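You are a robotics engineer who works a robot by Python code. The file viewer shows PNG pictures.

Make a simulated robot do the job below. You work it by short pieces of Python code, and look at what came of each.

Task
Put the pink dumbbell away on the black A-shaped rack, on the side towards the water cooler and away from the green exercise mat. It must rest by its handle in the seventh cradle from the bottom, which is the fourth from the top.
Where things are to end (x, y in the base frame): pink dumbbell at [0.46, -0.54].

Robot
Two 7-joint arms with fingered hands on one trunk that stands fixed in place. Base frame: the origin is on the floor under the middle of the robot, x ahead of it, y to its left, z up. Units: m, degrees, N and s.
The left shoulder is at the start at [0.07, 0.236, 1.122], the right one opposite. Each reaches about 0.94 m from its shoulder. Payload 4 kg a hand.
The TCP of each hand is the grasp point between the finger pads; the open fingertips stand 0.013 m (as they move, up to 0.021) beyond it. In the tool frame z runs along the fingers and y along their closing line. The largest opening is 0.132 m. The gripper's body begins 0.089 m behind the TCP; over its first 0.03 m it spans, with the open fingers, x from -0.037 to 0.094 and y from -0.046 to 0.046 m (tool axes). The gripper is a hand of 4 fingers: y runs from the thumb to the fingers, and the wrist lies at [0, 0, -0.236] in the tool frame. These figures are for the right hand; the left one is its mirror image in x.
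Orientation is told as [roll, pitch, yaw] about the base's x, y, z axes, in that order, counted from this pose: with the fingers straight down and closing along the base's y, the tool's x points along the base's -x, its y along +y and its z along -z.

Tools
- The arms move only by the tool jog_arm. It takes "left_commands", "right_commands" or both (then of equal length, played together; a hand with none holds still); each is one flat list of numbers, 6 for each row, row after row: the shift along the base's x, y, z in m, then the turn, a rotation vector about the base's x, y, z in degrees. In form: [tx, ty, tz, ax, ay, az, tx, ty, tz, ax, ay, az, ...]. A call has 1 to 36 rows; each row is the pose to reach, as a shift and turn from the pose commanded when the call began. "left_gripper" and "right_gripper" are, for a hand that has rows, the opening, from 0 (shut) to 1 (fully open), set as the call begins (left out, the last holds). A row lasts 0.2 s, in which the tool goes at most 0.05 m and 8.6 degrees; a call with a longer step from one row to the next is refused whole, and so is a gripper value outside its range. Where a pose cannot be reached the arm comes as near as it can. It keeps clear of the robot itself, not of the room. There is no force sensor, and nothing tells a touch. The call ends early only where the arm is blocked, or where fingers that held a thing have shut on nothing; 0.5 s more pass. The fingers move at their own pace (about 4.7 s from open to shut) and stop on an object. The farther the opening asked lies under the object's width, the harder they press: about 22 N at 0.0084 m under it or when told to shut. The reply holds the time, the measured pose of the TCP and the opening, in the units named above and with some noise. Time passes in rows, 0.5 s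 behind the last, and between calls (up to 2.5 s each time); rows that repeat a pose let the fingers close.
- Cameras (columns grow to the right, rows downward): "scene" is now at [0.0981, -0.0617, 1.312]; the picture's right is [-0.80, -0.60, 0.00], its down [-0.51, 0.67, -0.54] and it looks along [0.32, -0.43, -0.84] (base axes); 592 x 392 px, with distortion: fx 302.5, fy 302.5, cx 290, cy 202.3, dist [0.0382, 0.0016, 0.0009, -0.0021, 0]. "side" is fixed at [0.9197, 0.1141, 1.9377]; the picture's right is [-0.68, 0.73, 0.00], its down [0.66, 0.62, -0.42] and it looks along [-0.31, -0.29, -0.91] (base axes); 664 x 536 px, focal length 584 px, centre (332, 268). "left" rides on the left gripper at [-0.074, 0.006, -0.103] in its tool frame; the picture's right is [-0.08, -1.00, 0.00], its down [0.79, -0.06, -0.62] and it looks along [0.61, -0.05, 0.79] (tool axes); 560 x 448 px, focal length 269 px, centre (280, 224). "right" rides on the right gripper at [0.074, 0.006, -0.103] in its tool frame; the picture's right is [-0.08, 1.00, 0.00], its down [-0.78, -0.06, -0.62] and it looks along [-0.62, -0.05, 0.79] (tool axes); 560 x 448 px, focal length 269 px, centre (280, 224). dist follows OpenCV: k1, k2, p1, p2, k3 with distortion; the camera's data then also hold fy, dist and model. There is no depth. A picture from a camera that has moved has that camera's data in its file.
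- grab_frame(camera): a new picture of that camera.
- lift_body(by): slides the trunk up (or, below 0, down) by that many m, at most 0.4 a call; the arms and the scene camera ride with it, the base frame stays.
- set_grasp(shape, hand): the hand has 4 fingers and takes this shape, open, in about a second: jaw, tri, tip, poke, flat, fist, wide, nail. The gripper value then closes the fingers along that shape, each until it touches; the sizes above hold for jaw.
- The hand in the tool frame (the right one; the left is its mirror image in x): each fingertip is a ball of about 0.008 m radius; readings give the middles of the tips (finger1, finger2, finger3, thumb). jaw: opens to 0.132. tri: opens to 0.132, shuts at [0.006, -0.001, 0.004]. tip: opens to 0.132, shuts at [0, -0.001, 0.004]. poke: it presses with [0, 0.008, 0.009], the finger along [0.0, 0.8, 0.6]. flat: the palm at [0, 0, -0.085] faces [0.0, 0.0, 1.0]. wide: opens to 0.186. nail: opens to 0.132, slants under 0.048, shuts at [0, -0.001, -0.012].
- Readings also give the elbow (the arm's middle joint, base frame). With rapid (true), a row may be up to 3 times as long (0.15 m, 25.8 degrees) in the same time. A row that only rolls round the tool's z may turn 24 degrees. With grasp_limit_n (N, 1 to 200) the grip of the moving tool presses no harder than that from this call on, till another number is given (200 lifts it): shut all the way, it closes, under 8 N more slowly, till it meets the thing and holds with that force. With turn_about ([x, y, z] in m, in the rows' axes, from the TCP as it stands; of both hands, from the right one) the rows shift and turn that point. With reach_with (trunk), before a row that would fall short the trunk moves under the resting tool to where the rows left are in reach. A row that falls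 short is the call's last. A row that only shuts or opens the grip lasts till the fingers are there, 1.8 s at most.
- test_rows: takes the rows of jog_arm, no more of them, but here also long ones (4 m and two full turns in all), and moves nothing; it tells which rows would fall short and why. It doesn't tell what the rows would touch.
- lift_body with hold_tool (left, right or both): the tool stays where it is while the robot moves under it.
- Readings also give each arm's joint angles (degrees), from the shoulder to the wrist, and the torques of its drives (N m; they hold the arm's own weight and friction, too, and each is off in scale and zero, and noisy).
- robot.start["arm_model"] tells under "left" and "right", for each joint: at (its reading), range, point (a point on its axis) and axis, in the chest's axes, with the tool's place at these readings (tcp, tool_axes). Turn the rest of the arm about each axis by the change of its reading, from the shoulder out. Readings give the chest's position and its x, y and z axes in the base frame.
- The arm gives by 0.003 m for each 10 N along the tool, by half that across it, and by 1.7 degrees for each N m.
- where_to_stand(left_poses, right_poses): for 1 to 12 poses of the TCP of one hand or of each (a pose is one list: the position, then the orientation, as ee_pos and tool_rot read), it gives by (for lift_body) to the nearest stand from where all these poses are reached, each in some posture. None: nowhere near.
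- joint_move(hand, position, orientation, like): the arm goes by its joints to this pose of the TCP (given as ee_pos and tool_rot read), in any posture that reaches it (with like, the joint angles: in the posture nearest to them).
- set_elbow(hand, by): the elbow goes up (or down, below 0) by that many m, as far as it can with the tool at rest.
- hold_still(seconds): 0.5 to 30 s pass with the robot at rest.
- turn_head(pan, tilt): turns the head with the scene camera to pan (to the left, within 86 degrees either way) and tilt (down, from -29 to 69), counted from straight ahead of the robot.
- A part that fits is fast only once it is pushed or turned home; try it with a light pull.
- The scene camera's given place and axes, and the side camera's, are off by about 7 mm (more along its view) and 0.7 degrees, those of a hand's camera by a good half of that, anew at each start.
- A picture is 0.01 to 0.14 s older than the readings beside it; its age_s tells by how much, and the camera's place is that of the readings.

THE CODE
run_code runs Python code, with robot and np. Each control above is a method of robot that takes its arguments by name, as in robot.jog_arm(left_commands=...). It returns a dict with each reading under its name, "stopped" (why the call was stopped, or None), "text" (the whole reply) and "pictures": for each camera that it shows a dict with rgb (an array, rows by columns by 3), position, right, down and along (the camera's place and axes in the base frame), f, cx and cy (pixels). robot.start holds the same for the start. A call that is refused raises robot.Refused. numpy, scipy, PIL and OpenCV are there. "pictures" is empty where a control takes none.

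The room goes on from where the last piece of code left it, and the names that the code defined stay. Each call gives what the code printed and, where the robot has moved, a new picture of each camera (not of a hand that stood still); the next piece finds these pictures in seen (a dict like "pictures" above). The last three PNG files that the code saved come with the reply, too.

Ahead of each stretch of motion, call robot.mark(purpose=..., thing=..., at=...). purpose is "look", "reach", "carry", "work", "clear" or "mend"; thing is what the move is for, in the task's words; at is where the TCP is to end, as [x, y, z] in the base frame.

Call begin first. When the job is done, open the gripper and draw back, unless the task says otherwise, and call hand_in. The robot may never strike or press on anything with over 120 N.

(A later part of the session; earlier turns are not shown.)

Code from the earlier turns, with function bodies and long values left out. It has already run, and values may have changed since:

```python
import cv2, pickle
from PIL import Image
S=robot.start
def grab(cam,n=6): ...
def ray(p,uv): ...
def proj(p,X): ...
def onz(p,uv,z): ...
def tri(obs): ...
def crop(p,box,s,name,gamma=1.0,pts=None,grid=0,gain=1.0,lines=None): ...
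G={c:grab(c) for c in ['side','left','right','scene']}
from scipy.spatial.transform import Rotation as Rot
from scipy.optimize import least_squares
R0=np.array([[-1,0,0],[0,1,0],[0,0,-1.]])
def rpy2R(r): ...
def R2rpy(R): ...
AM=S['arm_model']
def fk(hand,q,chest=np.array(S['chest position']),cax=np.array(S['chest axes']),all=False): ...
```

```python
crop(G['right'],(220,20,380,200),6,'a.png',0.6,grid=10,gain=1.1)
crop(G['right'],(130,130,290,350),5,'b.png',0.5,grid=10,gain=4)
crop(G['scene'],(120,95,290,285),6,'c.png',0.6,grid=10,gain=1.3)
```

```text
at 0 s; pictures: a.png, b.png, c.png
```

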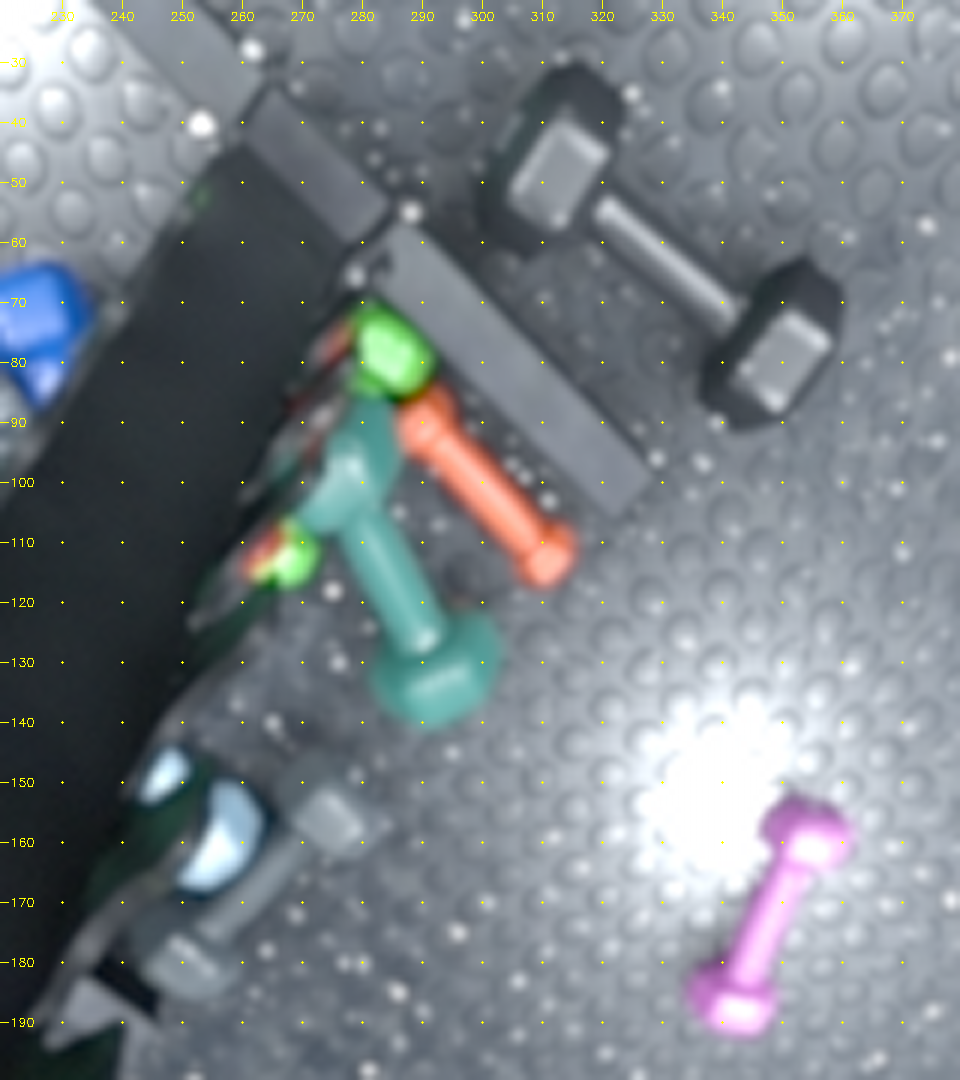

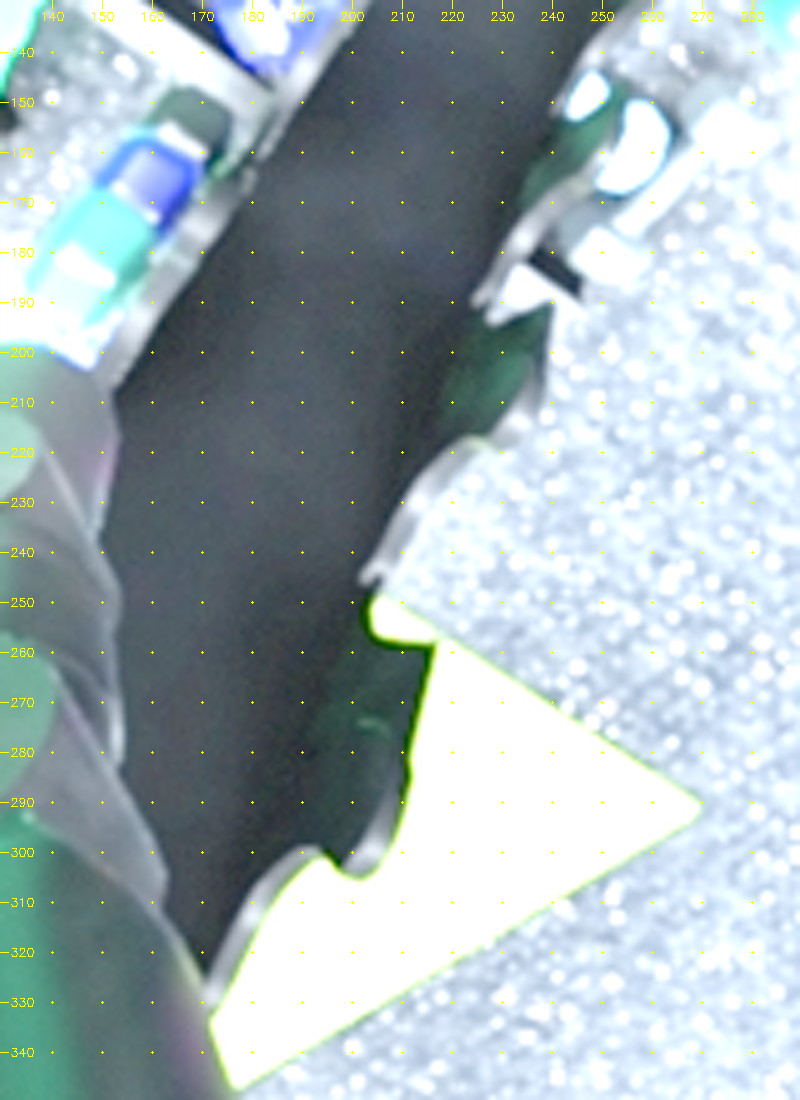

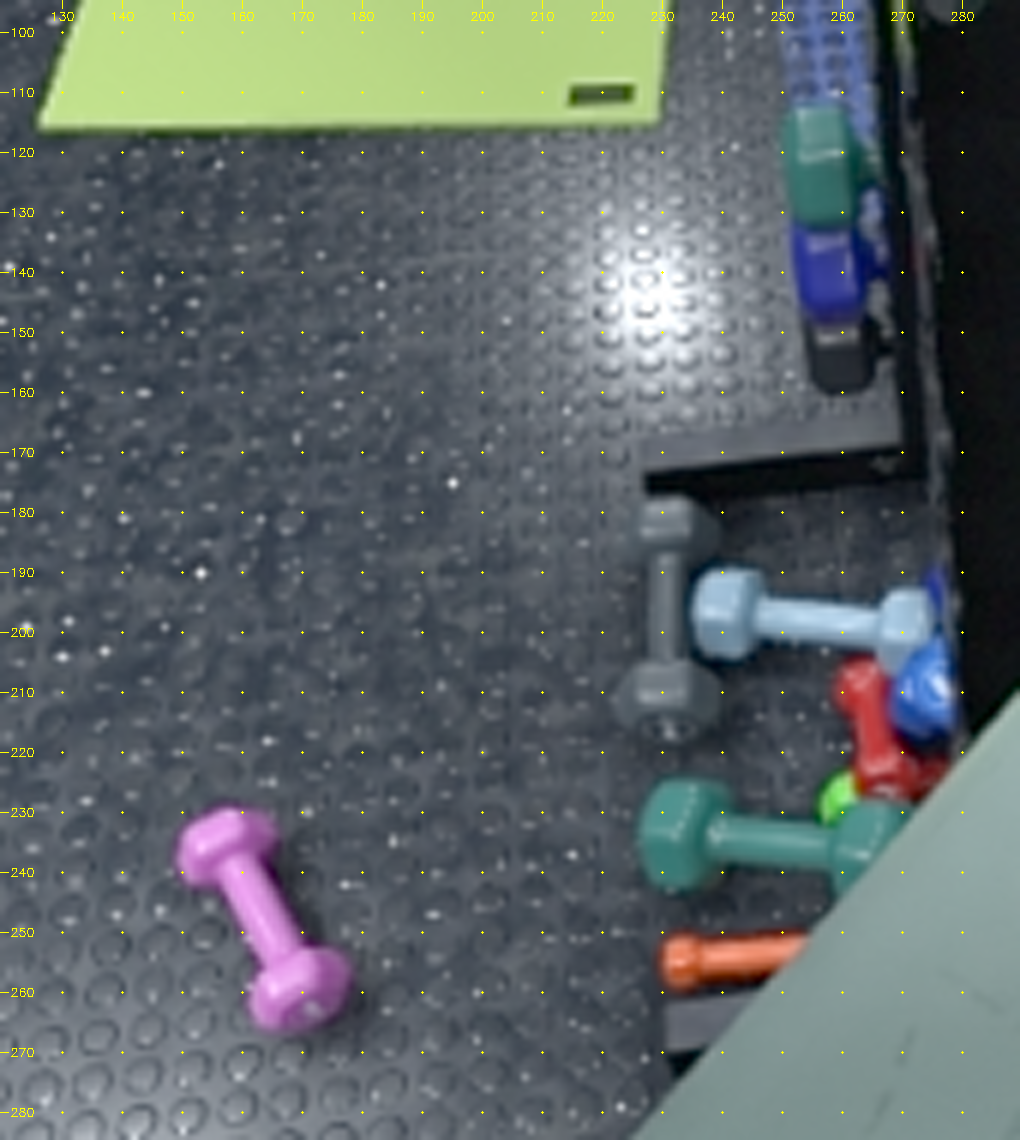

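```python
obs={
'matA':({'scene':(126,116),'right':(270.3,291)},0.005,0.003),
'matB':({'scene':(229.5,115),'side':(27.5,367)},0.005,0.003),
'pf':({'side':(255,469),'scene':(157.4,236),'right':(341.8,186.3)},0.033,0.003),
'pn':({'side':(295,447.3),'scene':(169.6,259.6),'right':(354.2,158.6)},0.033,0.003),
'o1':({'side':(298.6,363),'left':(362.5,32),'right':(310.8,112),'scene':(233.3,254.7)},0.018,0.003),
'o2':({'side':(300.6,330.3),'left':(376.5,62),'right':(290.7,89.5)},0.018,0.003),
'b1':({'side':(351,359.5),'left':(323,68),'right':(350,80)},0.08,0.02),
'b2':({'side':(343,312.8),'left':(351,100.5),'right':(312.7,48.5)},0.08,0.02),
't':({'side':(270.5,358.3),'left':(390,13.5),'right':(292.5,131.3),'scene':(233.7,233.7)},0.04,0.01),
'f1':({'side':(312.2,363),'left':(351.5,41.5),'right':(322,106),'scene':(230.7,262.5)},0.04,0.02),
'f2':({'side':(323,362.7),'left':(343,48),'right':(329,98.5),'scene':(231,270)},0.04,0.02),
'f3':({'side':(166.5,367.5),'scene':(227,173.2)},0.04,0.02),
'f4':({'side':(155,367.7),'scene':(227,168)},0.04,0.02),
}
cor={'side':{10:(223.5,41),9:(243,84.3),8:(259.3,120.3),7:(273.3,151),6:(285.3,177.3),5:(295.7,200.3),4:(304.6,220.7),3:(312.7,238.5),2:(320.3,254.5),1:(326.5,268.7)},
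'left':{1:(386.5,123),2:(400.5,129.5),3:(418.7,138),4:(441.5,148),5:(471.3,160.5),6:(510.3,177.3)}}
cams=['side','scene','left','right']
def corr(p,c):
    # correction in the camera's own frame
    M=np.stack([p['right'],p['down'],p['along']],1)
    M2=M@Rot.from_rotvec(np.radians(c[3:6])).as_matrix()
    q=dict(p);q['position']=p['position']+M@c[:3];q['right'],q['down'],q['along']=M2.T
    return q
names=list(obs)
sig={'side':np.array([.004,.004,.007,.45,.45,.45]),'scene':np.array([.004,.004,.007,.45,.45,.45]),'left':np.array([.0025,.0025,.004,.27,.27,.27]),'right':np.array([.0025,.0025,.004,.27,.27,.27])}
def res(x):
    C={c:corr(G[c],x[6*i:6*i+6]) for i,c in enumerate(cams)}
    r=[x[6*i:6*i+6]/sig[c] for i,c in enumerate(cams)]
    X=x[30:].reshape(-1,3)
    for n,Xi in zip(names,X):
        o,z,sz=obs[n]
        for c,uv in o.items(): r.append((proj(C[c],Xi)[0]-uv)/0.5)
        r.append([(Xi[2]-z)/sz])
    for c in cor:
        for k,uv in cor[c].items(): r.append((proj(C[c],x[24:27]+(k-7)*x[27:30])[0]-uv)/0.5)
    return np.concatenate(r)
x0=np.concatenate([np.zeros(24),[0.4,-0.53,0.8,0.01,-0.01,0.11]]+[onz(G[list(obs[n][0])[0]],list(obs[n][0].values())[0],obs[n][1]) for n in names])
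sol=least_squares(res,x0);x=sol.x
print(sol.cost,len(sol.fun),np.abs(sol.fun).max())
cov=np.linalg.inv(sol.jac.T@sol.jac);sd=np.sqrt(np.diag(cov))
for i,c in enumerate(cams):print(c,x[6*i:6*i+6])
print(x[24:30],sd[24:30])
for n,Xi,s in zip(names,x[30:].reshape(-1,3),sd[30:].reshape(-1,3)):print(n,Xi,s)
CC={c:x[6*i:6*i+6].copy() for i,c in enumerate(cams)}
C={c:corr(G[c],CC[c]) for c in cams}
```

```text
20.218080033322643 147 2.286169083845423
side [ 0.0029  0.      0.0024 -0.0388  0.1197 -0.3457]
scene [ 0.0007  0.002   0.0033 -1.0288  0.2555 -0.1861]
left [ 0.0017  0.     -0.0033 -0.0373  0.0253  0.2768]
right [ 0.0007  0.0006 -0.0006 -0.2224  0.1458  0.0215]
[ 0.4137 -0.5377  0.816   0.0143 -0.014   0.111 ] [0.0041 0.0061 0.0067 0.0005 0.0006 0.0011]
matA [ 1.7086 -0.595   0.0053] [0.0094 0.0066 0.003 ]
matB [ 1.2346 -0.9807  0.0051] [0.0057 0.0062 0.0029]
pf [ 0.9355 -0.1822  0.0322] [0.0044 0.0043 0.0025]
pn [ 0.8041 -0.1379  0.0314] [0.0043 0.0041 0.0025]
o1 [ 0.601  -0.3229  0.0175] [0.004  0.004  0.0025]
o2 [ 0.5138 -0.3987  0.0188] [0.004  0.0041 0.0027]
b1 [ 0.4864 -0.1921  0.0797] [0.0038 0.0038 0.0047]
b2 [ 0.3848 -0.3208  0.0802] [0.0038 0.0038 0.0051]
t [ 0.6594 -0.3964  0.0436] [0.004  0.0041 0.0039]
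f1 [ 0.5735 -0.2834  0.0467] [0.0039 0.0039 0.0042]
f2 [ 0.5499 -0.2582  0.0465] [0.0039 0.0039 0.0042]
f3 [ 0.9153 -0.6229  0.0504] [0.0046 0.0051 0.0057]
f4 [ 0.9417 -0.6511  0.046 ] [0.0047 0.0052 0.0058]
at 0 s; pictures: none, as the robot has not moved
```

```python
ang=np.radians(135.2);n_=np.array([np.cos(ang),np.sin(ang),0]);a_=np.array([np.sin(ang),-np.cos(ang),0]);z_=np.array([0,0,1.])
K7=x[24:27].copy();STEP=x[27:30].copy()
def onplane(p,uv,nrm,d):
    o,r=ray(p,uv);return o+r*(d-o@nrm)/(r@nrm)
af=K7@a_
print('af',af,'n',K7@n_,'target',np.array([.46,-.54,0])@a_,np.array([.46,-.54,0])@n_, STEP@a_,STEP@n_)
for far,near in [((214,18),(211,53.3)),((235,65),(233,99)),((253,104),(252,136)),((268,137),(267,167)),((195,27.3),(192,62.3))]:
    X=onplane(C['side'],far,a_,af);Y=onz(C['side'],near,X[2]);print(X@n_,X[2],Y@n_,(Y-X)@a_)
def rect(p,aa,n0,n1,z0,z1,s=3000,gain=2.5,gamma=0.55):
    N,Z=np.meshgrid(np.arange(n0,n1,1/s),np.arange(z1,z0,-1/s))
    X=N[...,None]*n_+Z[...,None]*z_+aa*a_
    uv=proj(p,X.reshape(-1,3)).reshape(N.shape+(2,)).astype(np.float32)
    im=cv2.remap(p['rgb'].astype(np.float32),uv[...,0],uv[...,1],cv2.INTER_CUBIC)
    im=np.ascontiguousarray((np.clip(im/255*gain,0,1)**gamma*255).astype(np.uint8))
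    for nn in np.arange(np.ceil(n0*50)/50,n1,0.02):
        cv2.putText(im,'%.2f'%nn,(int((nn-n0)*s)-18,12),0,0.4,(255,0,0),1)
        for zz in np.arange(np.ceil(z0*50)/50,z1,0.02):
            cv2.circle(im,(int((nn-n0)*s),int((z1-zz)*s)),2,(255,255,0),-1)
            cv2.putText(im,'%.2f'%zz,(0,int((z1-zz)*s)+4),0,0.4,(255,0,0),1)
    return im
A=rect(C['side'],af,-0.82,-0.64,0.78,1.24,s=2500);B=rect(C['side'],af+0.075,-0.82,-0.64,0.78,1.24,s=2500)
Image.fromarray(np.hstack([A,B])).save('a.png')
A=rect(C['left'],af,-0.76,-0.58,0.45,0.85,s=2500);B=rect(C['left'],af+0.075,-0.76,-0.58,0.45,0.85,s=2500)
Image.fromarray(np.hstack([A,B])).save('b.png')
```

```text
af -0.09005645490302615 n -0.6724231373651833 target -0.05903646114646753 -0.7069050121871409 0.0001047786834560742 -0.020038061467803594
-0.7407544526453862 1.200614746483807 -0.7417657345639954 0.08055796295475949
-0.7208783675140699 1.0896378179456456 -0.721735260490238 0.08185499815167284
-0.6998932213542024 0.9790184498803485 -0.7001519848891011 0.0813442026173984
-0.6794149893304766 0.8683805861527873 -0.6807282060605034 0.08040343677462583
-0.7773489809747742 1.181420822820586 -0.7773560092454477 0.08054753980529059
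at 0 s; pictures: a.png, b.png
```

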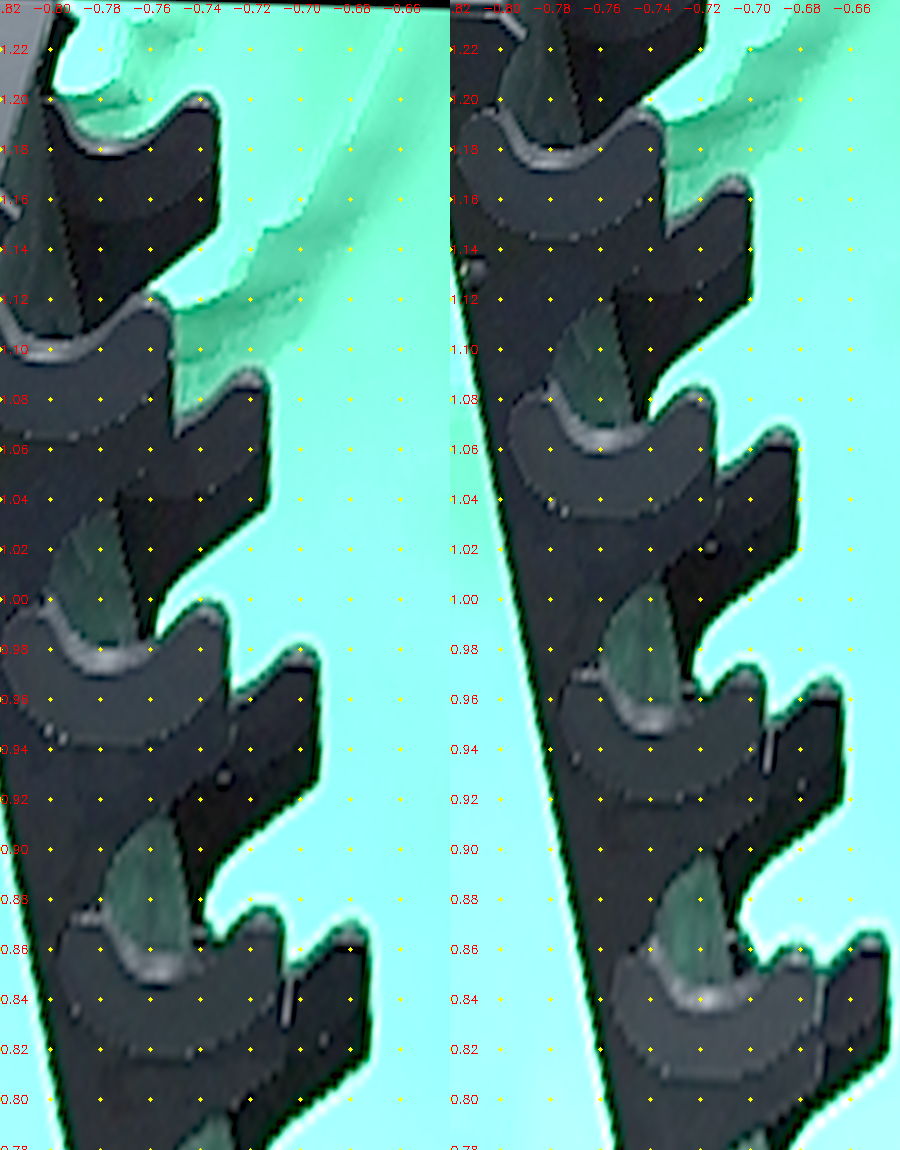

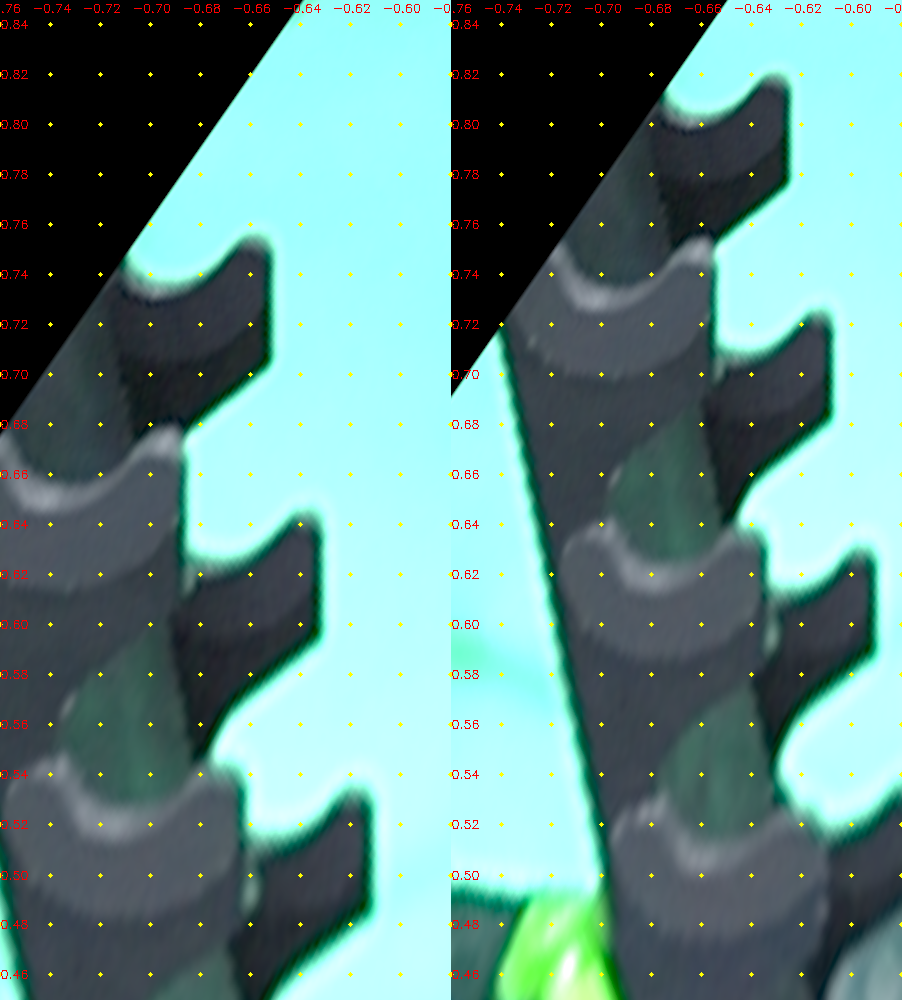

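```python
def top(p,z,x0=-0.3,x1=1.1,y0=-1.0,y1=0.3,s=380):
    Y,X=np.meshgrid(np.arange(y1,y0,-1/s),np.arange(x1,x0,-1/s))
    W=np.stack([X,Y,np.full_like(X,z)],-1).reshape(-1,3)
    uv=proj(p,W);uv[(W-p['position'])@p['along']<0.05]=-10
    uv=uv.reshape(X.shape+(2,)).astype(np.float32)
    im=cv2.remap(p['rgb'].astype(np.float32),uv[...,0],uv[...,1],cv2.INTER_LINEAR)
    im=np.ascontiguousarray((np.clip(im/255,0,1)**0.7*255).astype(np.uint8))
    for xx in np.arange(-0.2,1.1,0.2):
        cv2.putText(im,'%.1f'%xx,(0,int((x1-xx)*s)),0,0.4,(255,255,0),1)
        for yy in np.arange(-0.8,0.3,0.2):
            cv2.circle(im,(int((y1-yy)*s),int((x1-xx)*s)),2,(255,0,0),-1);cv2.putText(im,'%.1f'%yy,(int((y1-yy)*s)-10,12),0,0.4,(255,255,0),1)
    return im
Image.fromarray(np.vstack([np.hstack([top(C[c],z) for c in ['side','left','right']]) for z in (0.05,0.2)])).save('a.png')
def smooth(t): return t*t*(3-2*t)
def rows_from(poses,p0,Rc):
    out=[]
    for p,R in poses:
        out+=list(np.array(p)-p0)+list(Rot.from_matrix(R@Rc.T).as_rotvec(degrees=True))
    return [float(v) for v in out]
def slerp(Ra,Rb,t): return Rot.from_rotvec(Rot.from_matrix(Rb@Ra.T).as_rotvec()*t).as_matrix()@Ra
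def bez(P,t):
    P=[np.array(p,float) for p in P]
    while len(P)>1:P=[a+(b-a)*t for a,b in zip(P[:-1],P[1:])]
    return P[0]
def path(P,Ra,Rb,N,ease=smooth): return [(bez(P,ease((i+1)/N)),slerp(Ra,Rb,ease((i+1)/N))) for i in range(N)]
cp=np.array([0.36,-0.43,1.01]);cR=rpy2R([0,0,0])
for pitch,yaw in [(-45,-10),(-45,-18),(-40,-12),(-40,-18),(-35,-10)]:
    Rg=rpy2R([0,pitch,yaw]);g=np.array([0.812,-0.140,0.633])
    pre=g-Rg[:,2]*0.09+[0,0,0.03]
    ps=path([cp,[0.5,-0.26,0.82],pre],cR,Rg,20)+path([pre,g],Rg,Rg,5)
    print(pitch,yaw,pre,robot.test_rows(right_commands=rows_from(ps,cp,cR))['text'])
```

```text
-45 -10 [ 0.7493 -0.1289  0.7266] right hand would fall short: row 13, 14, 15, 16, 17, 18, 19, 20, 21, 22, 23, 24, 25 (row 13: joint 1, 2 at its end (1 is at the shoulder); short by 0.015 m and 1.0 degrees; another posture of the arm reaches the last pose; with reach_with the robot looks for a place from which the rows are in reach)
right fingertips at the last pose, as now bent (base frame): [[0.811, -0.063, 0.615], [0.827, -0.066, 0.631], [0.843, -0.069, 0.647], [0.801, -0.213, 0.632]]
-45 -18 [ 0.7515 -0.1203  0.7266] right hand would fall short: row 13, 14, 15, 16, 17, 18, 19, 20, 21, 22, 23, 24, 25 (row 13: joint 1, 2 at its end (1 is at the shoulder); short by 0.035 m and 3.0 degrees; another posture of the arm reaches the last pose; with reach_with the robot looks for a place from which the rows are in reach)
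right fingertips at the last pose, as now bent (base frame): [[0.822, -0.064, 0.615], [0.837, -0.069, 0.631], [0.853, -0.074, 0.647], [0.79, -0.21, 0.632]]
-40 -12 [ 0.7554 -0.128   0.7319] right hand would fall short: row 13, 14, 15, 16, 17, 18, 19, 20, 21, 22, 23, 24, 25 (row 13: joint 1, 2 at its end (1 is at the shoulder); short by 0.019 m and 1.0 degrees; another posture of the arm reaches the last pose; with reach_with the robot looks for a place from which the rows are in reach)
right fingertips at the last pose, as now bent (base frame): [[0.812, -0.063, 0.616], [0.829, -0.066, 0.631], [0.847, -0.07, 0.645], [0.798, -0.212, 0.631]]
-40 -18 [ 0.757  -0.1221  0.7319] right hand would fall short: row 13, 14, 15, 16, 17, 18, 19, 20, 21, 22, 23, 24, 25 (row 13: joint 1, 2 at its end (1 is at the shoulder); short by 0.032 m and 2.0 degrees; another posture of the arm reaches the last pose; with reach_with the robot looks for a place from which the rows are in reach)
right fingertips at the last pose, as now bent (base frame): [[0.82, -0.063, 0.616], [0.837, -0.069, 0.631], [0.853, -0.074, 0.645], [0.79, -0.21, 0.631]]
-35 -10 [ 0.7612 -0.131   0.7367] right hand would fall short: row 13, 14, 15, 16, 17, 18, 19, 20, 21, 22, 23, 24, 25 (row 13: joint 1, 2 at its end (1 is at the shoulder); short by 0.016 m and 1.0 degrees; another posture of the arm reaches the last pose; with reach_with the robot looks for a place from which the rows are in reach)
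right fingertips at the last pose, as now bent (base frame): [[0.808, -0.063, 0.617], [0.826, -0.066, 0.63], [0.845, -0.069, 0.644], [0.8, -0.212, 0.631]]
at 0 s; pictures: scene, side, a.png
```

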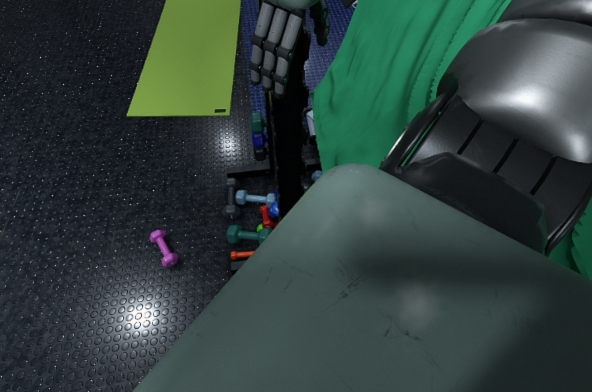

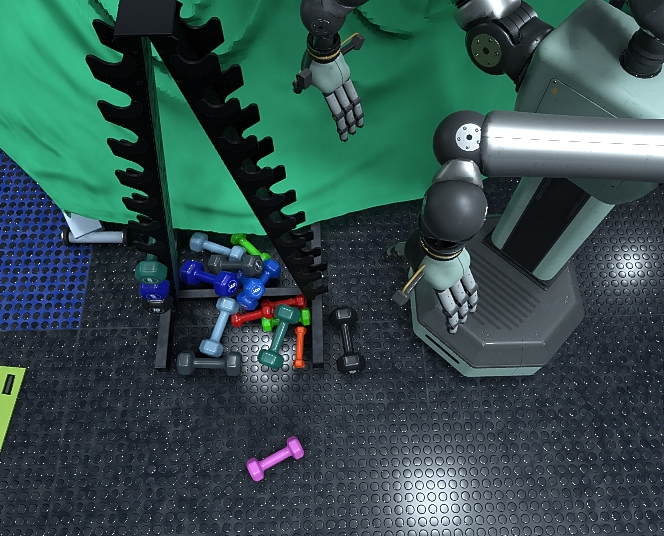

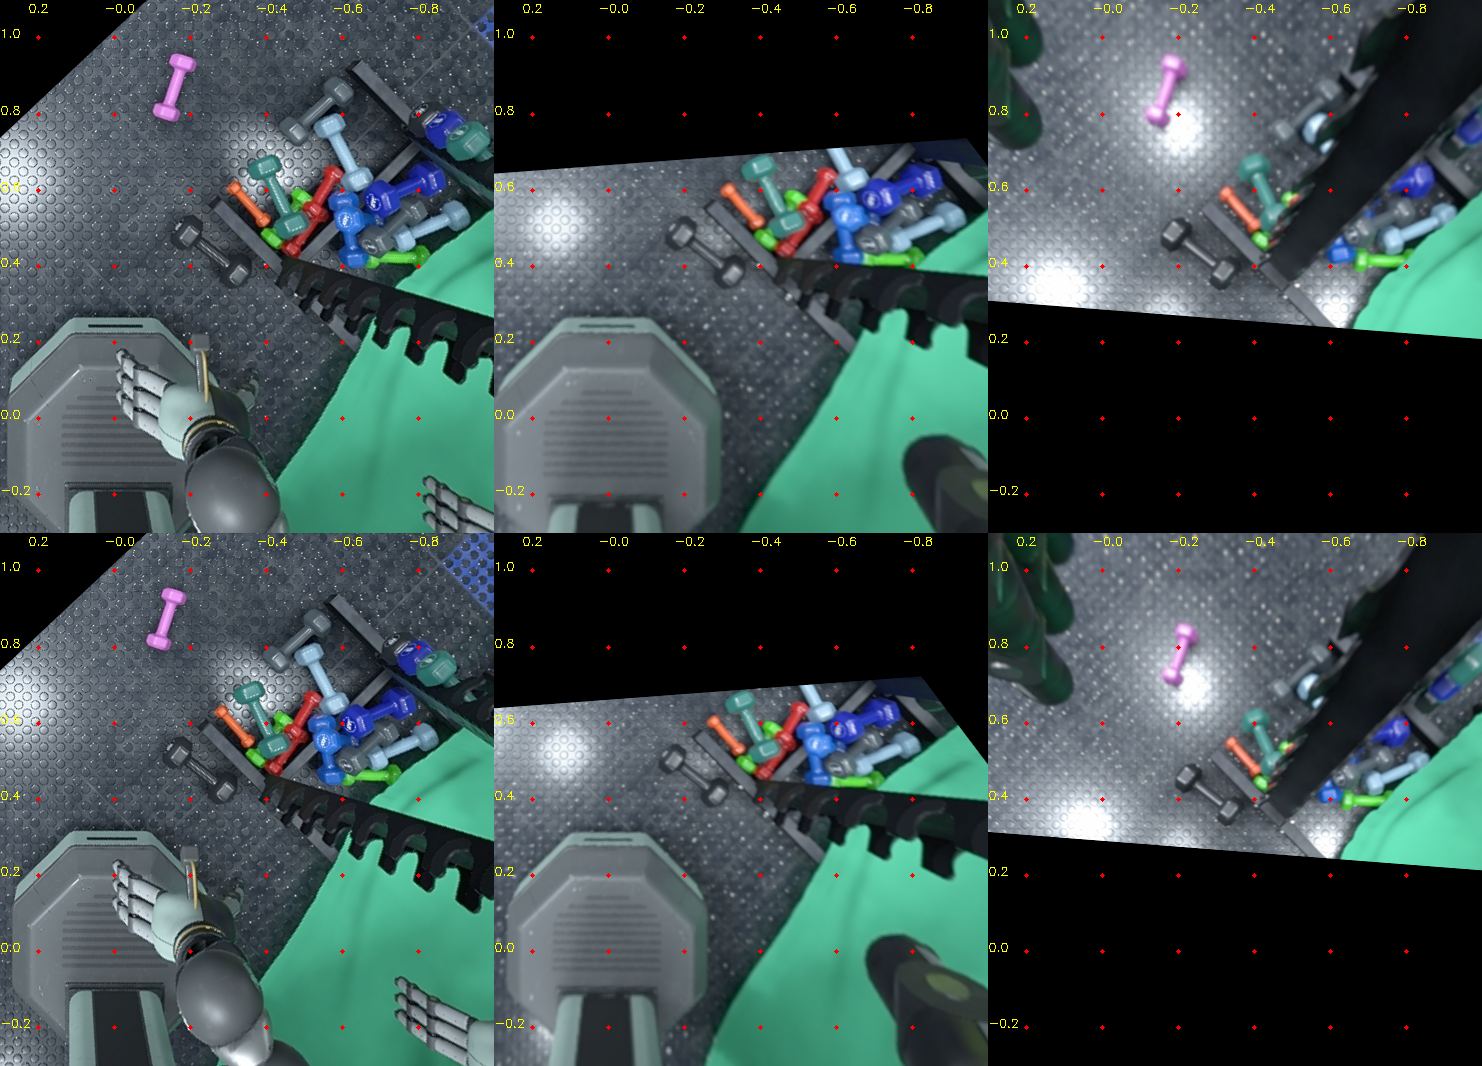

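```python
CH0=np.array(S['chest position'])
RNG=np.array(AM['right']['range'])
def ik(p,R,q0,chest=CH0,w=0.0005,elb=None,hand='right'):
    def f(q):
        t,Rt,pts,_=fk(hand,q,chest,all=True)
        r=[(t-p)*10,Rot.from_matrix(Rt@R.T).as_rotvec()*3,w*(q-q0)]
        if elb is not None: r.append(0.1*(pts[3]-elb))
        return np.concatenate(r)
    s=least_squares(f,np.clip(q0,RNG[:,0]+.01,RNG[:,1]-.01),bounds=(RNG[:,0],RNG[:,1]))
    t,Rt,pts,_=fk(hand,s.x,chest,all=True)
    return s.x,np.linalg.norm(t-p),np.degrees(np.linalg.norm(Rot.from_matrix(Rt@R.T).as_rotvec())),pts[3]
Rg=rpy2R([0,-42,-15]);g=np.array([0.812,-0.140,0.633]);pre=g-Rg[:,2]*0.09+[0,0,0.03]
for q0 in ([60,20,-70,55,-45,20,0],[45,10,-30,55,-45,0,-50],[80,20,-120,55,-45,0,30]):
    print(ik(pre,Rg,np.array(q0,float)));print('  ',ik(g,Rg,np.array(q0,float)));print('  ',ik(np.array([0.67,-0.095,0.63]),rpy2R([0,0,-18]),np.array(q0,float)))
for mids in ([[0.36,-0.3,0.7]],[[0.33,-0.36,0.7],[0.5,-0.2,0.65]],[[0.36,-0.33,0.8],[0.45,-0.25,0.6]],[[0.3,-0.36,0.6],[0.4,-0.25,0.6]]):
    ps=path([cp]+mids+[pre],cR,Rg,26)+path([pre,g],Rg,Rg,5)
    print(mids,robot.test_rows(right_commands=rows_from(ps,cp,cR))['text'])
```

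```text
(array([ 64.4895,  19.4489, -73.7098,  70.0545, -51.4528, -57.9255,
        35.9786]), np.float64(5.8534986354999426e-05), np.float64(0.00928997380824874), array([ 0.3784, -0.3228,  0.9843]))
   (array([ 62.3911,   7.6025, -81.8395,  37.7332, -27.2857, -40.536 ,
        17.2286]), np.float64(1.7168433702811822e-05), np.float64(0.007879608669018923), array([ 0.3808, -0.2507,  0.9642]))
   (array([  77.4209,   -8.6436, -126.0588,   19.0593,  -64.5956,   26.5771,
         55.8669]), np.float64(0.0004270368508239914), np.float64(0.08162103605462885), array([ 0.3975, -0.1583,  1.0297]))
(array([ 42.4152,  14.3918, -45.195 ,  76.0337, -14.4658, -73.3677,
       -19.8738]), np.float64(4.489416857427291e-05), np.float64(0.009724813136700552), array([ 0.317 , -0.3003,  0.8842]))
   (array([ 47.2965,   4.1712, -46.8826,  42.3065,  -0.8606, -50.7956,
       -31.999 ]), np.float64(2.2631304987521207e-05), np.float64(0.009483463804973514), array([ 0.3403, -0.2379,  0.9014]))
   (array([ 62.6594,  -2.7711, -29.5244,  17.5357, -64.3356, -62.3281,
         6.3934]), np.float64(8.228112653126368e-05), np.float64(0.006955324131465218), array([ 0.3901, -0.2033,  0.987 ]))
(array([  85.3948,   14.6319, -110.399 ,   69.681 ,  -52.889 ,  -36.3615,
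         66.7751]), np.float64(4.064759880794146e-05), np.float64(0.0067913024884493495), array([ 0.4116, -0.2949,  1.0832]))
   (array([  72.4605,    2.4502, -113.5261,   34.224 ,  -35.2235,  -24.2378,
         48.9889]), np.float64(3.082673383278986e-05), np.float64(0.005433356899486948), array([ 0.3983, -0.2217,  1.0048]))
   (array([  79.4983,   -6.8954, -129.7455,   25.3357,  -61.0479,   28.3869,
         61.4858]), np.float64(0.00019617499964716742), np.float64(0.03842390902687283), array([ 0.4026, -0.1699,  1.0397]))
[[0.36, -0.3, 0.7]] right hand would fall short: row 17, 18, 19, 20, 21, 22, 23, 24, 25, 26, 27, 28, 29, 30, 31 (row 17: joint 1, 2 at its end (1 is at the shoulder); short by 0.031 m and 2.0 degrees; another posture of the arm reaches the last pose; with reach_with the robot looks for a place from which the rows are in reach)
right fingertips at the last pose, as now bent (base frame): [[0.817, -0.063, 0.615], [0.833, -0.068, 0.631], [0.85, -0.072, 0.646], [0.794, -0.211, 0.631]]
[[0.33, -0.36, 0.7], [0.5, -0.2, 0.65]] right hand would fall short: row 15, 16, 17, 18, 19, 20, 21, 22, 23, 24, 25, 26, 27, 28, 29, 30, 31 (row 15: joint 1, 2 at its end (1 is at the shoulder); short by 0.022 m and 2.0 degrees; another posture of the arm reaches the last pose; with reach_with the robot looks for a place from which the rows are in reach)
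right fingertips at the last pose, as now bent (base frame): [[0.817, -0.063, 0.615], [0.833, -0.068, 0.631], [0.85, -0.072, 0.646], [0.794, -0.211, 0.631]]
[[0.36, -0.33, 0.8], [0.45, -0.25, 0.6]] right hand would fall short: row 16, 17, 18, 19, 20, 21, 22, 23, 24, 25, 26, 27, 28, 29, 30, 31 (row 16: joint 1, 2 at its end (1 is at the shoulder); short by 0.034 m and 3.0 degrees; another posture of the arm reaches the last pose; with reach_with the robot looks for a place from which the rows are in reach)
right fingertips at the last pose, as now bent (base frame): [[0.817, -0.063, 0.615], [0.833, -0.068, 0.631], [0.85, -0.072, 0.646], [0.794, -0.211, 0.631]]
[[0.3, -0.36, 0.6], [0.4, -0.25, 0.6]] right hand would fall short: row 14, 15, 16, 17, 18, 19, 20, 21, 22, 23, 24, 25, 26, 27, 28, 29, 30, 31 (row 14: joint 1, 2 at its end (1 is at the shoulder); short by 0.025 m and 2.0 degrees; another posture of the arm reaches the last pose; with reach_with the robot looks for a place from which the rows are in reach)
right fingertips at the last pose, as now bent (base frame): [[0.817, -0.063, 0.615], [0.833, -0.068, 0.631], [0.85, -0.072, 0.646], [0.794, -0.211, 0.631]]
at 0 s; pictures: scene, side
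```

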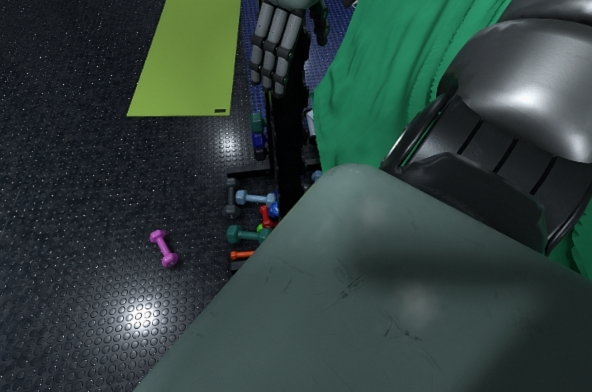

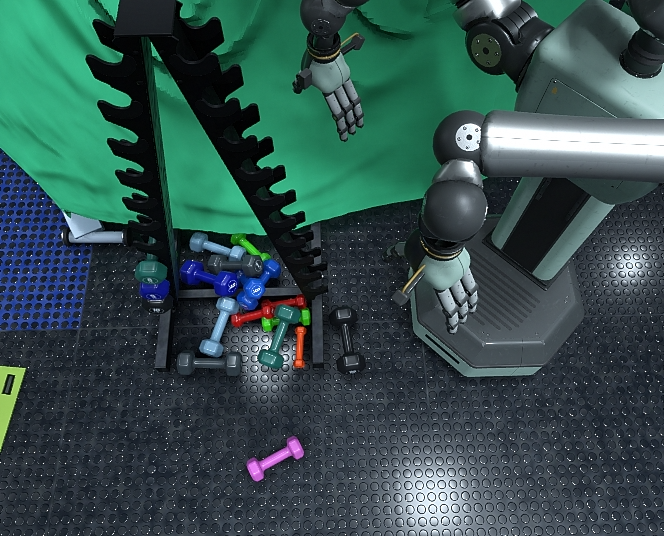

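```python
def rackdist(X):
    X=np.atleast_2d(X);nn=X@n_;aa=X@a_;zz=X[:,2]
    nf=-0.672-0.1805*(zz-0.868)
    dn=np.maximum(nn-nf,0);da=np.maximum(np.abs(aa+0.05)-0.045,0)
    return np.hypot(dn,da)
BOX=np.array([[a,b,c] for a in(-.04,.04) for b in(-.085,.085) for c in(-.138,-.06,.013)]+[[.094,0,-.1]])
def sim(qa,qb,chest=CH0,N=9):
    for t in np.linspace(0,1,N):
        q=qa+(qb-qa)*t;p,R,pts,_=fk('right',q,chest,all=True)
        print(round(t,2),p.round(3),R2rpy(R).round(0),'elb',pts[3].round(2),'hand %.3f arm %.3f'%(rackdist(BOX@R.T+p).min(),rackdist(pts[3:]).min()))
qs=np.array(S['right_joint angles'])
qpre=ik(pre,Rg,np.array([60,19,-68,71,-45,-62,25.]))[0];print(qpre)
sim(qs,qpre)
mid=np.array([0.53,-0.25,0.87]);Rm=rpy2R([0,-15,-5])
qm=ik(mid,Rm,qs);print(qm);sim(qm[0],qpre)
ps=path([cp,mid],cR,Rm,10)
print(robot.test_rows(right_commands=rows_from(ps,cp,cR))['text'])
```

```text
[ 59.158   19.191  -65.4968  71.0383 -47.6058 -62.6852  26.4103]
0.0 [ 0.357 -0.427  1.012] [-0. -0.  0.] elb [ 0.08 -0.52  1.32] hand 0.053 arm 0.177
0.12 [ 0.416 -0.461  0.974] [  7. -11.  -6.] elb [ 0.07 -0.56  1.25] hand 0.000 arm 0.115
0.25 [ 0.475 -0.482  0.923] [ 14. -18. -14.] elb [ 0.09 -0.58  1.17] hand 0.000 arm 0.061
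0.38 [ 0.535 -0.479  0.861] [ 19. -22. -22.] elb [ 0.12 -0.58  1.09] hand 0.000 arm 0.019
0.5 [ 0.593 -0.447  0.799] [ 21. -24. -27.] elb [ 0.16 -0.56  1.03] hand 0.000 arm 0.020
0.62 [ 0.647 -0.387  0.746] [ 21. -26. -28.] elb [ 0.22 -0.52  0.98] hand 0.041 arm 0.040
0.75 [ 0.693 -0.306  0.713] [ 17. -29. -27.] elb [ 0.27 -0.47  0.96] hand 0.135 arm 0.133
0.88 [ 0.729 -0.215  0.707] [ 10. -34. -23.] elb [ 0.32 -0.4   0.95] hand 0.232 arm 0.175
1.0 [ 0.754 -0.124  0.73 ] [  0. -42. -15.] elb [ 0.37 -0.32  0.96] hand 0.330 arm 0.204
(array([-42.7653, 143.9496,  34.7802, 119.6899, -49.4748,   6.532 ,
        78.1344]), np.float64(4.6733268821092056e-05), np.float64(0.006767421648168685), array([ 0.2867, -0.4254,  1.3182]))
0.0 [ 0.53 -0.25  0.87] [  0. -15.  -5.] elb [ 0.29 -0.43  1.32] hand 0.144 arm 0.250
0.12 [ 0.588 -0.405  0.927] [  5. -29. -23.] elb [ 0.21 -0.5   1.3 ] hand 0.027 arm 0.119
0.25 [ 0.585 -0.544  0.933] [ 13. -36. -42.] elb [ 0.14 -0.55  1.25] hand 0.000 arm 0.014
0.38 [ 0.563 -0.624  0.877] [ 19. -36. -57.] elb [ 0.1  -0.58  1.16] hand 0.000 arm 0.000
0.5 [ 0.561 -0.626  0.783] [ 21. -33. -64.] elb [ 0.11 -0.58  1.07] hand 0.000 arm 0.000
0.62 [ 0.594 -0.551  0.697] [ 20. -29. -61.] elb [ 0.15 -0.55  0.99] hand 0.000 arm 0.000
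0.75 [ 0.65  -0.423  0.653] [ 17. -28. -51.] elb [ 0.22 -0.49  0.94] hand 0.045 arm 0.058
0.88 [ 0.71  -0.272  0.666] [ 11. -33. -36.] elb [ 0.3  -0.41  0.93] hand 0.191 arm 0.179
1.0 [ 0.754 -0.124  0.73 ] [  0. -42. -15.] elb [ 0.37 -0.32  0.96] hand 0.330 arm 0.204
every row is in reach
right fingertips at the last pose, as now bent (base frame): [[0.514, -0.173, 0.861], [0.537, -0.175, 0.867], [0.559, -0.177, 0.873], [0.523, -0.323, 0.868]]
at 0 s; pictures: scene, side
```

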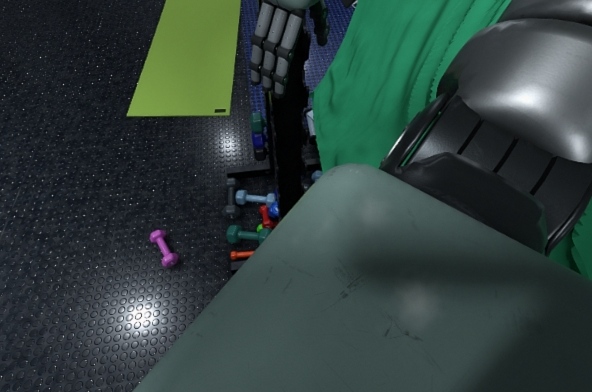

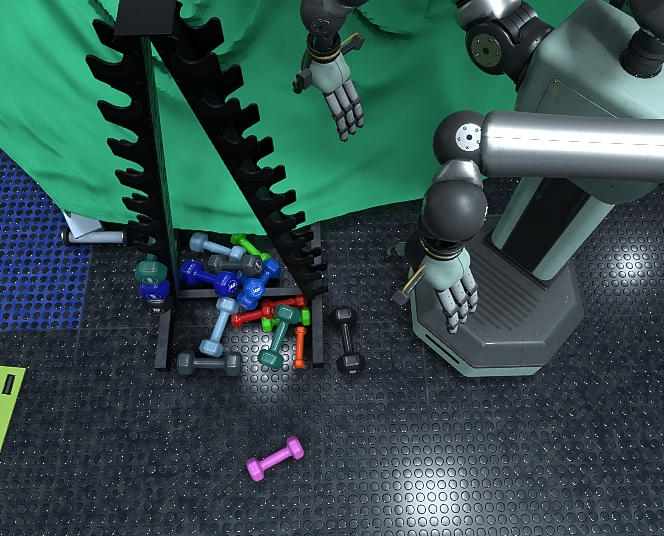

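```python
def enh(p,box,s,name):
    g=p['rgb'][...,1].astype(np.float32);m=(p['rgb'][...,1]>1.25*p['rgb'][...,0])&(g>50)
    b=cv2.GaussianBlur(g*m,(0,0),12)/(cv2.GaussianBlur(m.astype(np.float32),(0,0),12)+1e-4)
    e=np.clip(128+(g-b)*6,0,255)
    im=np.where(m[...,None],e[...,None],p['rgb']*np.array([0.6,0.3,0.3]))
    crop(im,box,s,name,grid=40)
enh(G['side'],(0,0,600,260),2,'a.png');enh(G['left'],(280,50,560,448),2.5,'b.png');enh(G['scene'],(300,0,592,290),3,'c.png')
```

```text
at 0 s; pictures: a.png, b.png, c.png
```

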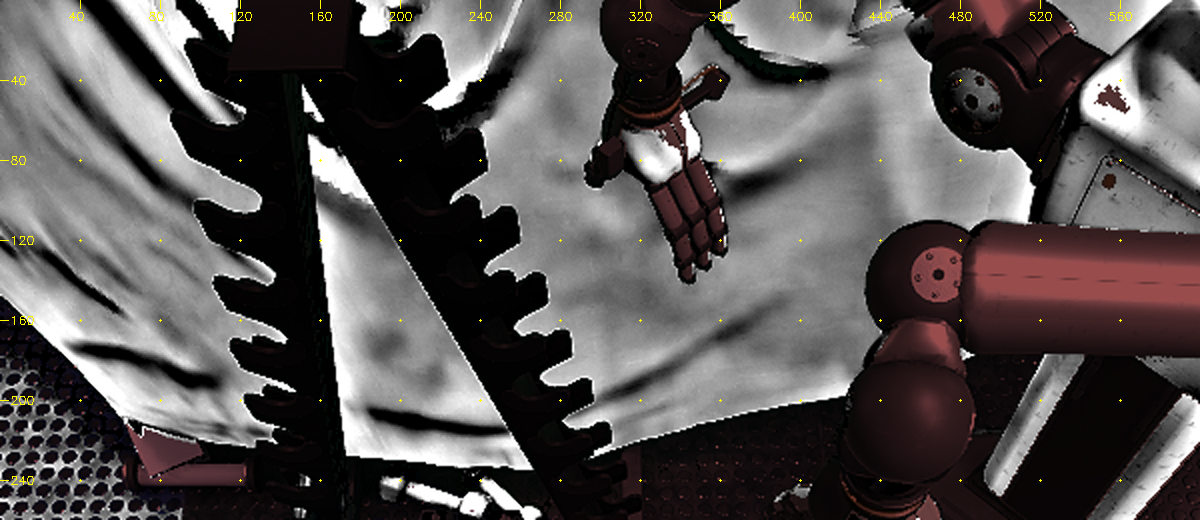

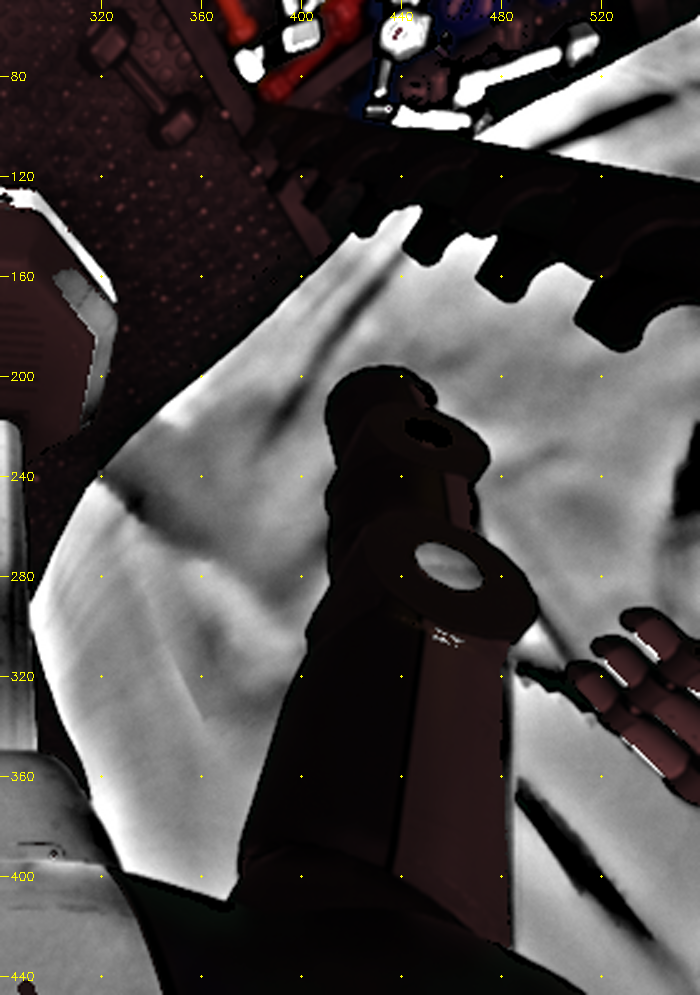

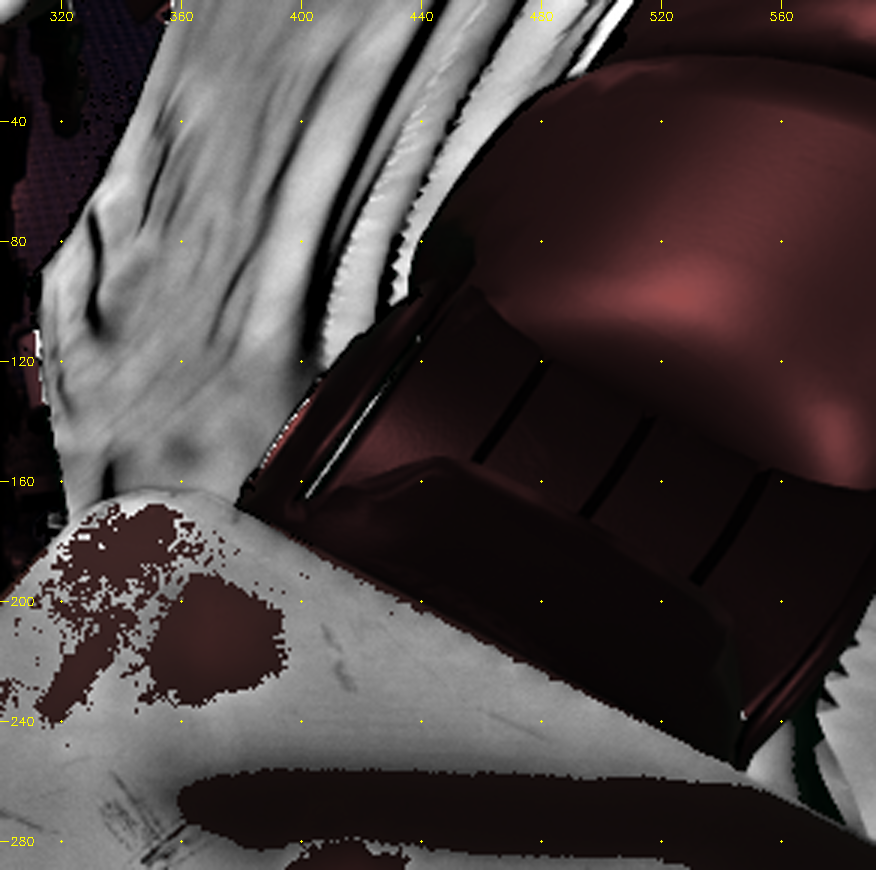

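```python
for o in ([('side',(415,36)),('left',(487,316))],[('side',(185,206)),('left',(548,89)),('scene',(336,153))],[('side',(385,156)),('left',(385,226))],[('side',(107,191)),('scene',(332,110))],[('side',(38,173)),('scene',(330,70))],[('side',(362,97)),('left',(484,240))],[('side',(305,110)),('left',(503,230))],[('side',(95,100)),('scene',(371,112))],[('side',(28,36)),('scene',(410,20))],[('side',(115,62)),('scene',(404,105))]):
    print(tri([(C[c],uv) for c,uv in o]))
```

```text
(array([ 0.0531, -0.5111,  0.8784]), [array([-28.9,  15.7]), array([-19.9,  25.1])])
(array([ 0.4962, -0.9727,  0.1777]), [array([-0.3, -1.6]), array([ 0.2, -0.6]), array([-0.6,  0.7])])
(array([-0.1197, -0.5814,  0.2125]), [array([ 1.4, -0.1]), array([ 1. , -0.6])])
(array([ 0.6544, -1.1814,  0.2167]), [array([0.2, 0.4]), array([ 0.2, -0.2])])
(array([ 0.7811, -1.3369,  0.3053]), [array([0.2, 0.3]), array([ 0.1, -0.1])])
(array([ 0.1927, -0.5206,  0.7624]), [array([-19.3,  17.9]), array([-10.3,  25.2])])
(array([ 0.1831, -0.6864,  0.6234]), [array([-4.2,  3. ]), array([-3. ,  4.5])])
(array([ 0.4809, -1.382 ,  0.2495]), [array([13.3, 23.6]), array([ 11.3, -14.7])])
(array([ 0.5227, -1.5751,  0.5421]), [array([0.8, 2.9]), array([ 1.7, -1.6])])
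(array([ 0.3454, -1.432 ,  0.3111]), [array([ 9.1, 20.6]), array([ 11.2, -12.4])])
at 0 s; pictures: none, as the robot has not moved
```

```python
def curve_match(pa,uv,pb,curve):
    curve=np.array(curve,float);best=None
    for a,b in zip(curve[:-1],curve[1:]):
        for t in np.linspace(0,1,20):
            q=a+(b-a)*t;X,r=tri([(pa,uv),(pb,q)]);e=np.abs(r).sum()
            if best is None or e<best[0]:best=(round(e,1),q.round(1),X.round(3))
    return best
cs=[(352,12),(365,26),(380,34),(398,37),(415,36)]
for uv in [(487,316),(500,321),(512,329)]: print(curve_match(C['left'],uv,C['side'],cs))
cs=[(215,57),(235,52),(252,42),(265,20),(272,0)]
for uv in [(556,225),(553,250),(548,280)]: print(curve_match(C['left'],uv,C['side'],cs))
cs=[(60,0),(90,40),(120,62),(160,65)]
for uv in [(450,0),(430,40),(412,80),(403,115)]: print(curve_match(C['scene'],uv,C['side'],cs))
for X in [(0.07,-0.66,1.05),(0.07,-0.6,0.9),(0.07,-0.55,0.8)]: print(X,proj(C['side'],X),proj(C['left'],X),proj(C['scene'],X))
crop(G['side'],(180,0,520,130),3,'a.png',0.8,grid=40);crop(G['left'],(440,180,560,448),4,'b.png',0.8,grid=40)
```

```text
(np.float64(5.1), array([352.,  12.]), array([-0.173, -0.825,  0.655]))
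(np.float64(13.4), array([352.,  12.]), array([-0.103, -0.776,  0.727]))
(np.float64(17.6), array([352.,  12.]), array([-0.042, -0.727,  0.795]))
(np.float64(0.2), array([225.5,  54.4]), array([-0.011, -1.293,  0.281]))
(np.float64(0.2), array([250.2,  43.1]), array([ 0.003, -1.111,  0.468]))
(np.float64(0.4), array([268.7,   9.5]), array([-0.114, -1.136,  0.516]))
(np.float64(13.0), array([60.,  0.]), array([ 0.39 , -1.507,  0.668]))
(np.float64(0.7), array([85.3, 33.7]), array([ 0.385, -1.464,  0.542]))
(np.float64(7.2), array([160.,  65.]), array([ 0.321, -1.155,  0.565]))
(np.float64(50.8), array([160.,  65.]), array([ 0.291, -1.21 ,  0.428]))
(0.07, -0.66, 1.05) [[336.8125 -38.0459]] [[598.2889 427.3346]] [[545.7002  28.0734]]
(0.07, -0.6, 0.9) [[354.3257  29.6032]] [[513.0949 347.7681]] [[475.1727 127.0117]]
(0.07, -0.55, 0.8) [[367.3742  70.7356]] [[468.2117 309.1643]] [[440.5161 176.7293]]
at 0 s; pictures: a.png, b.png
```

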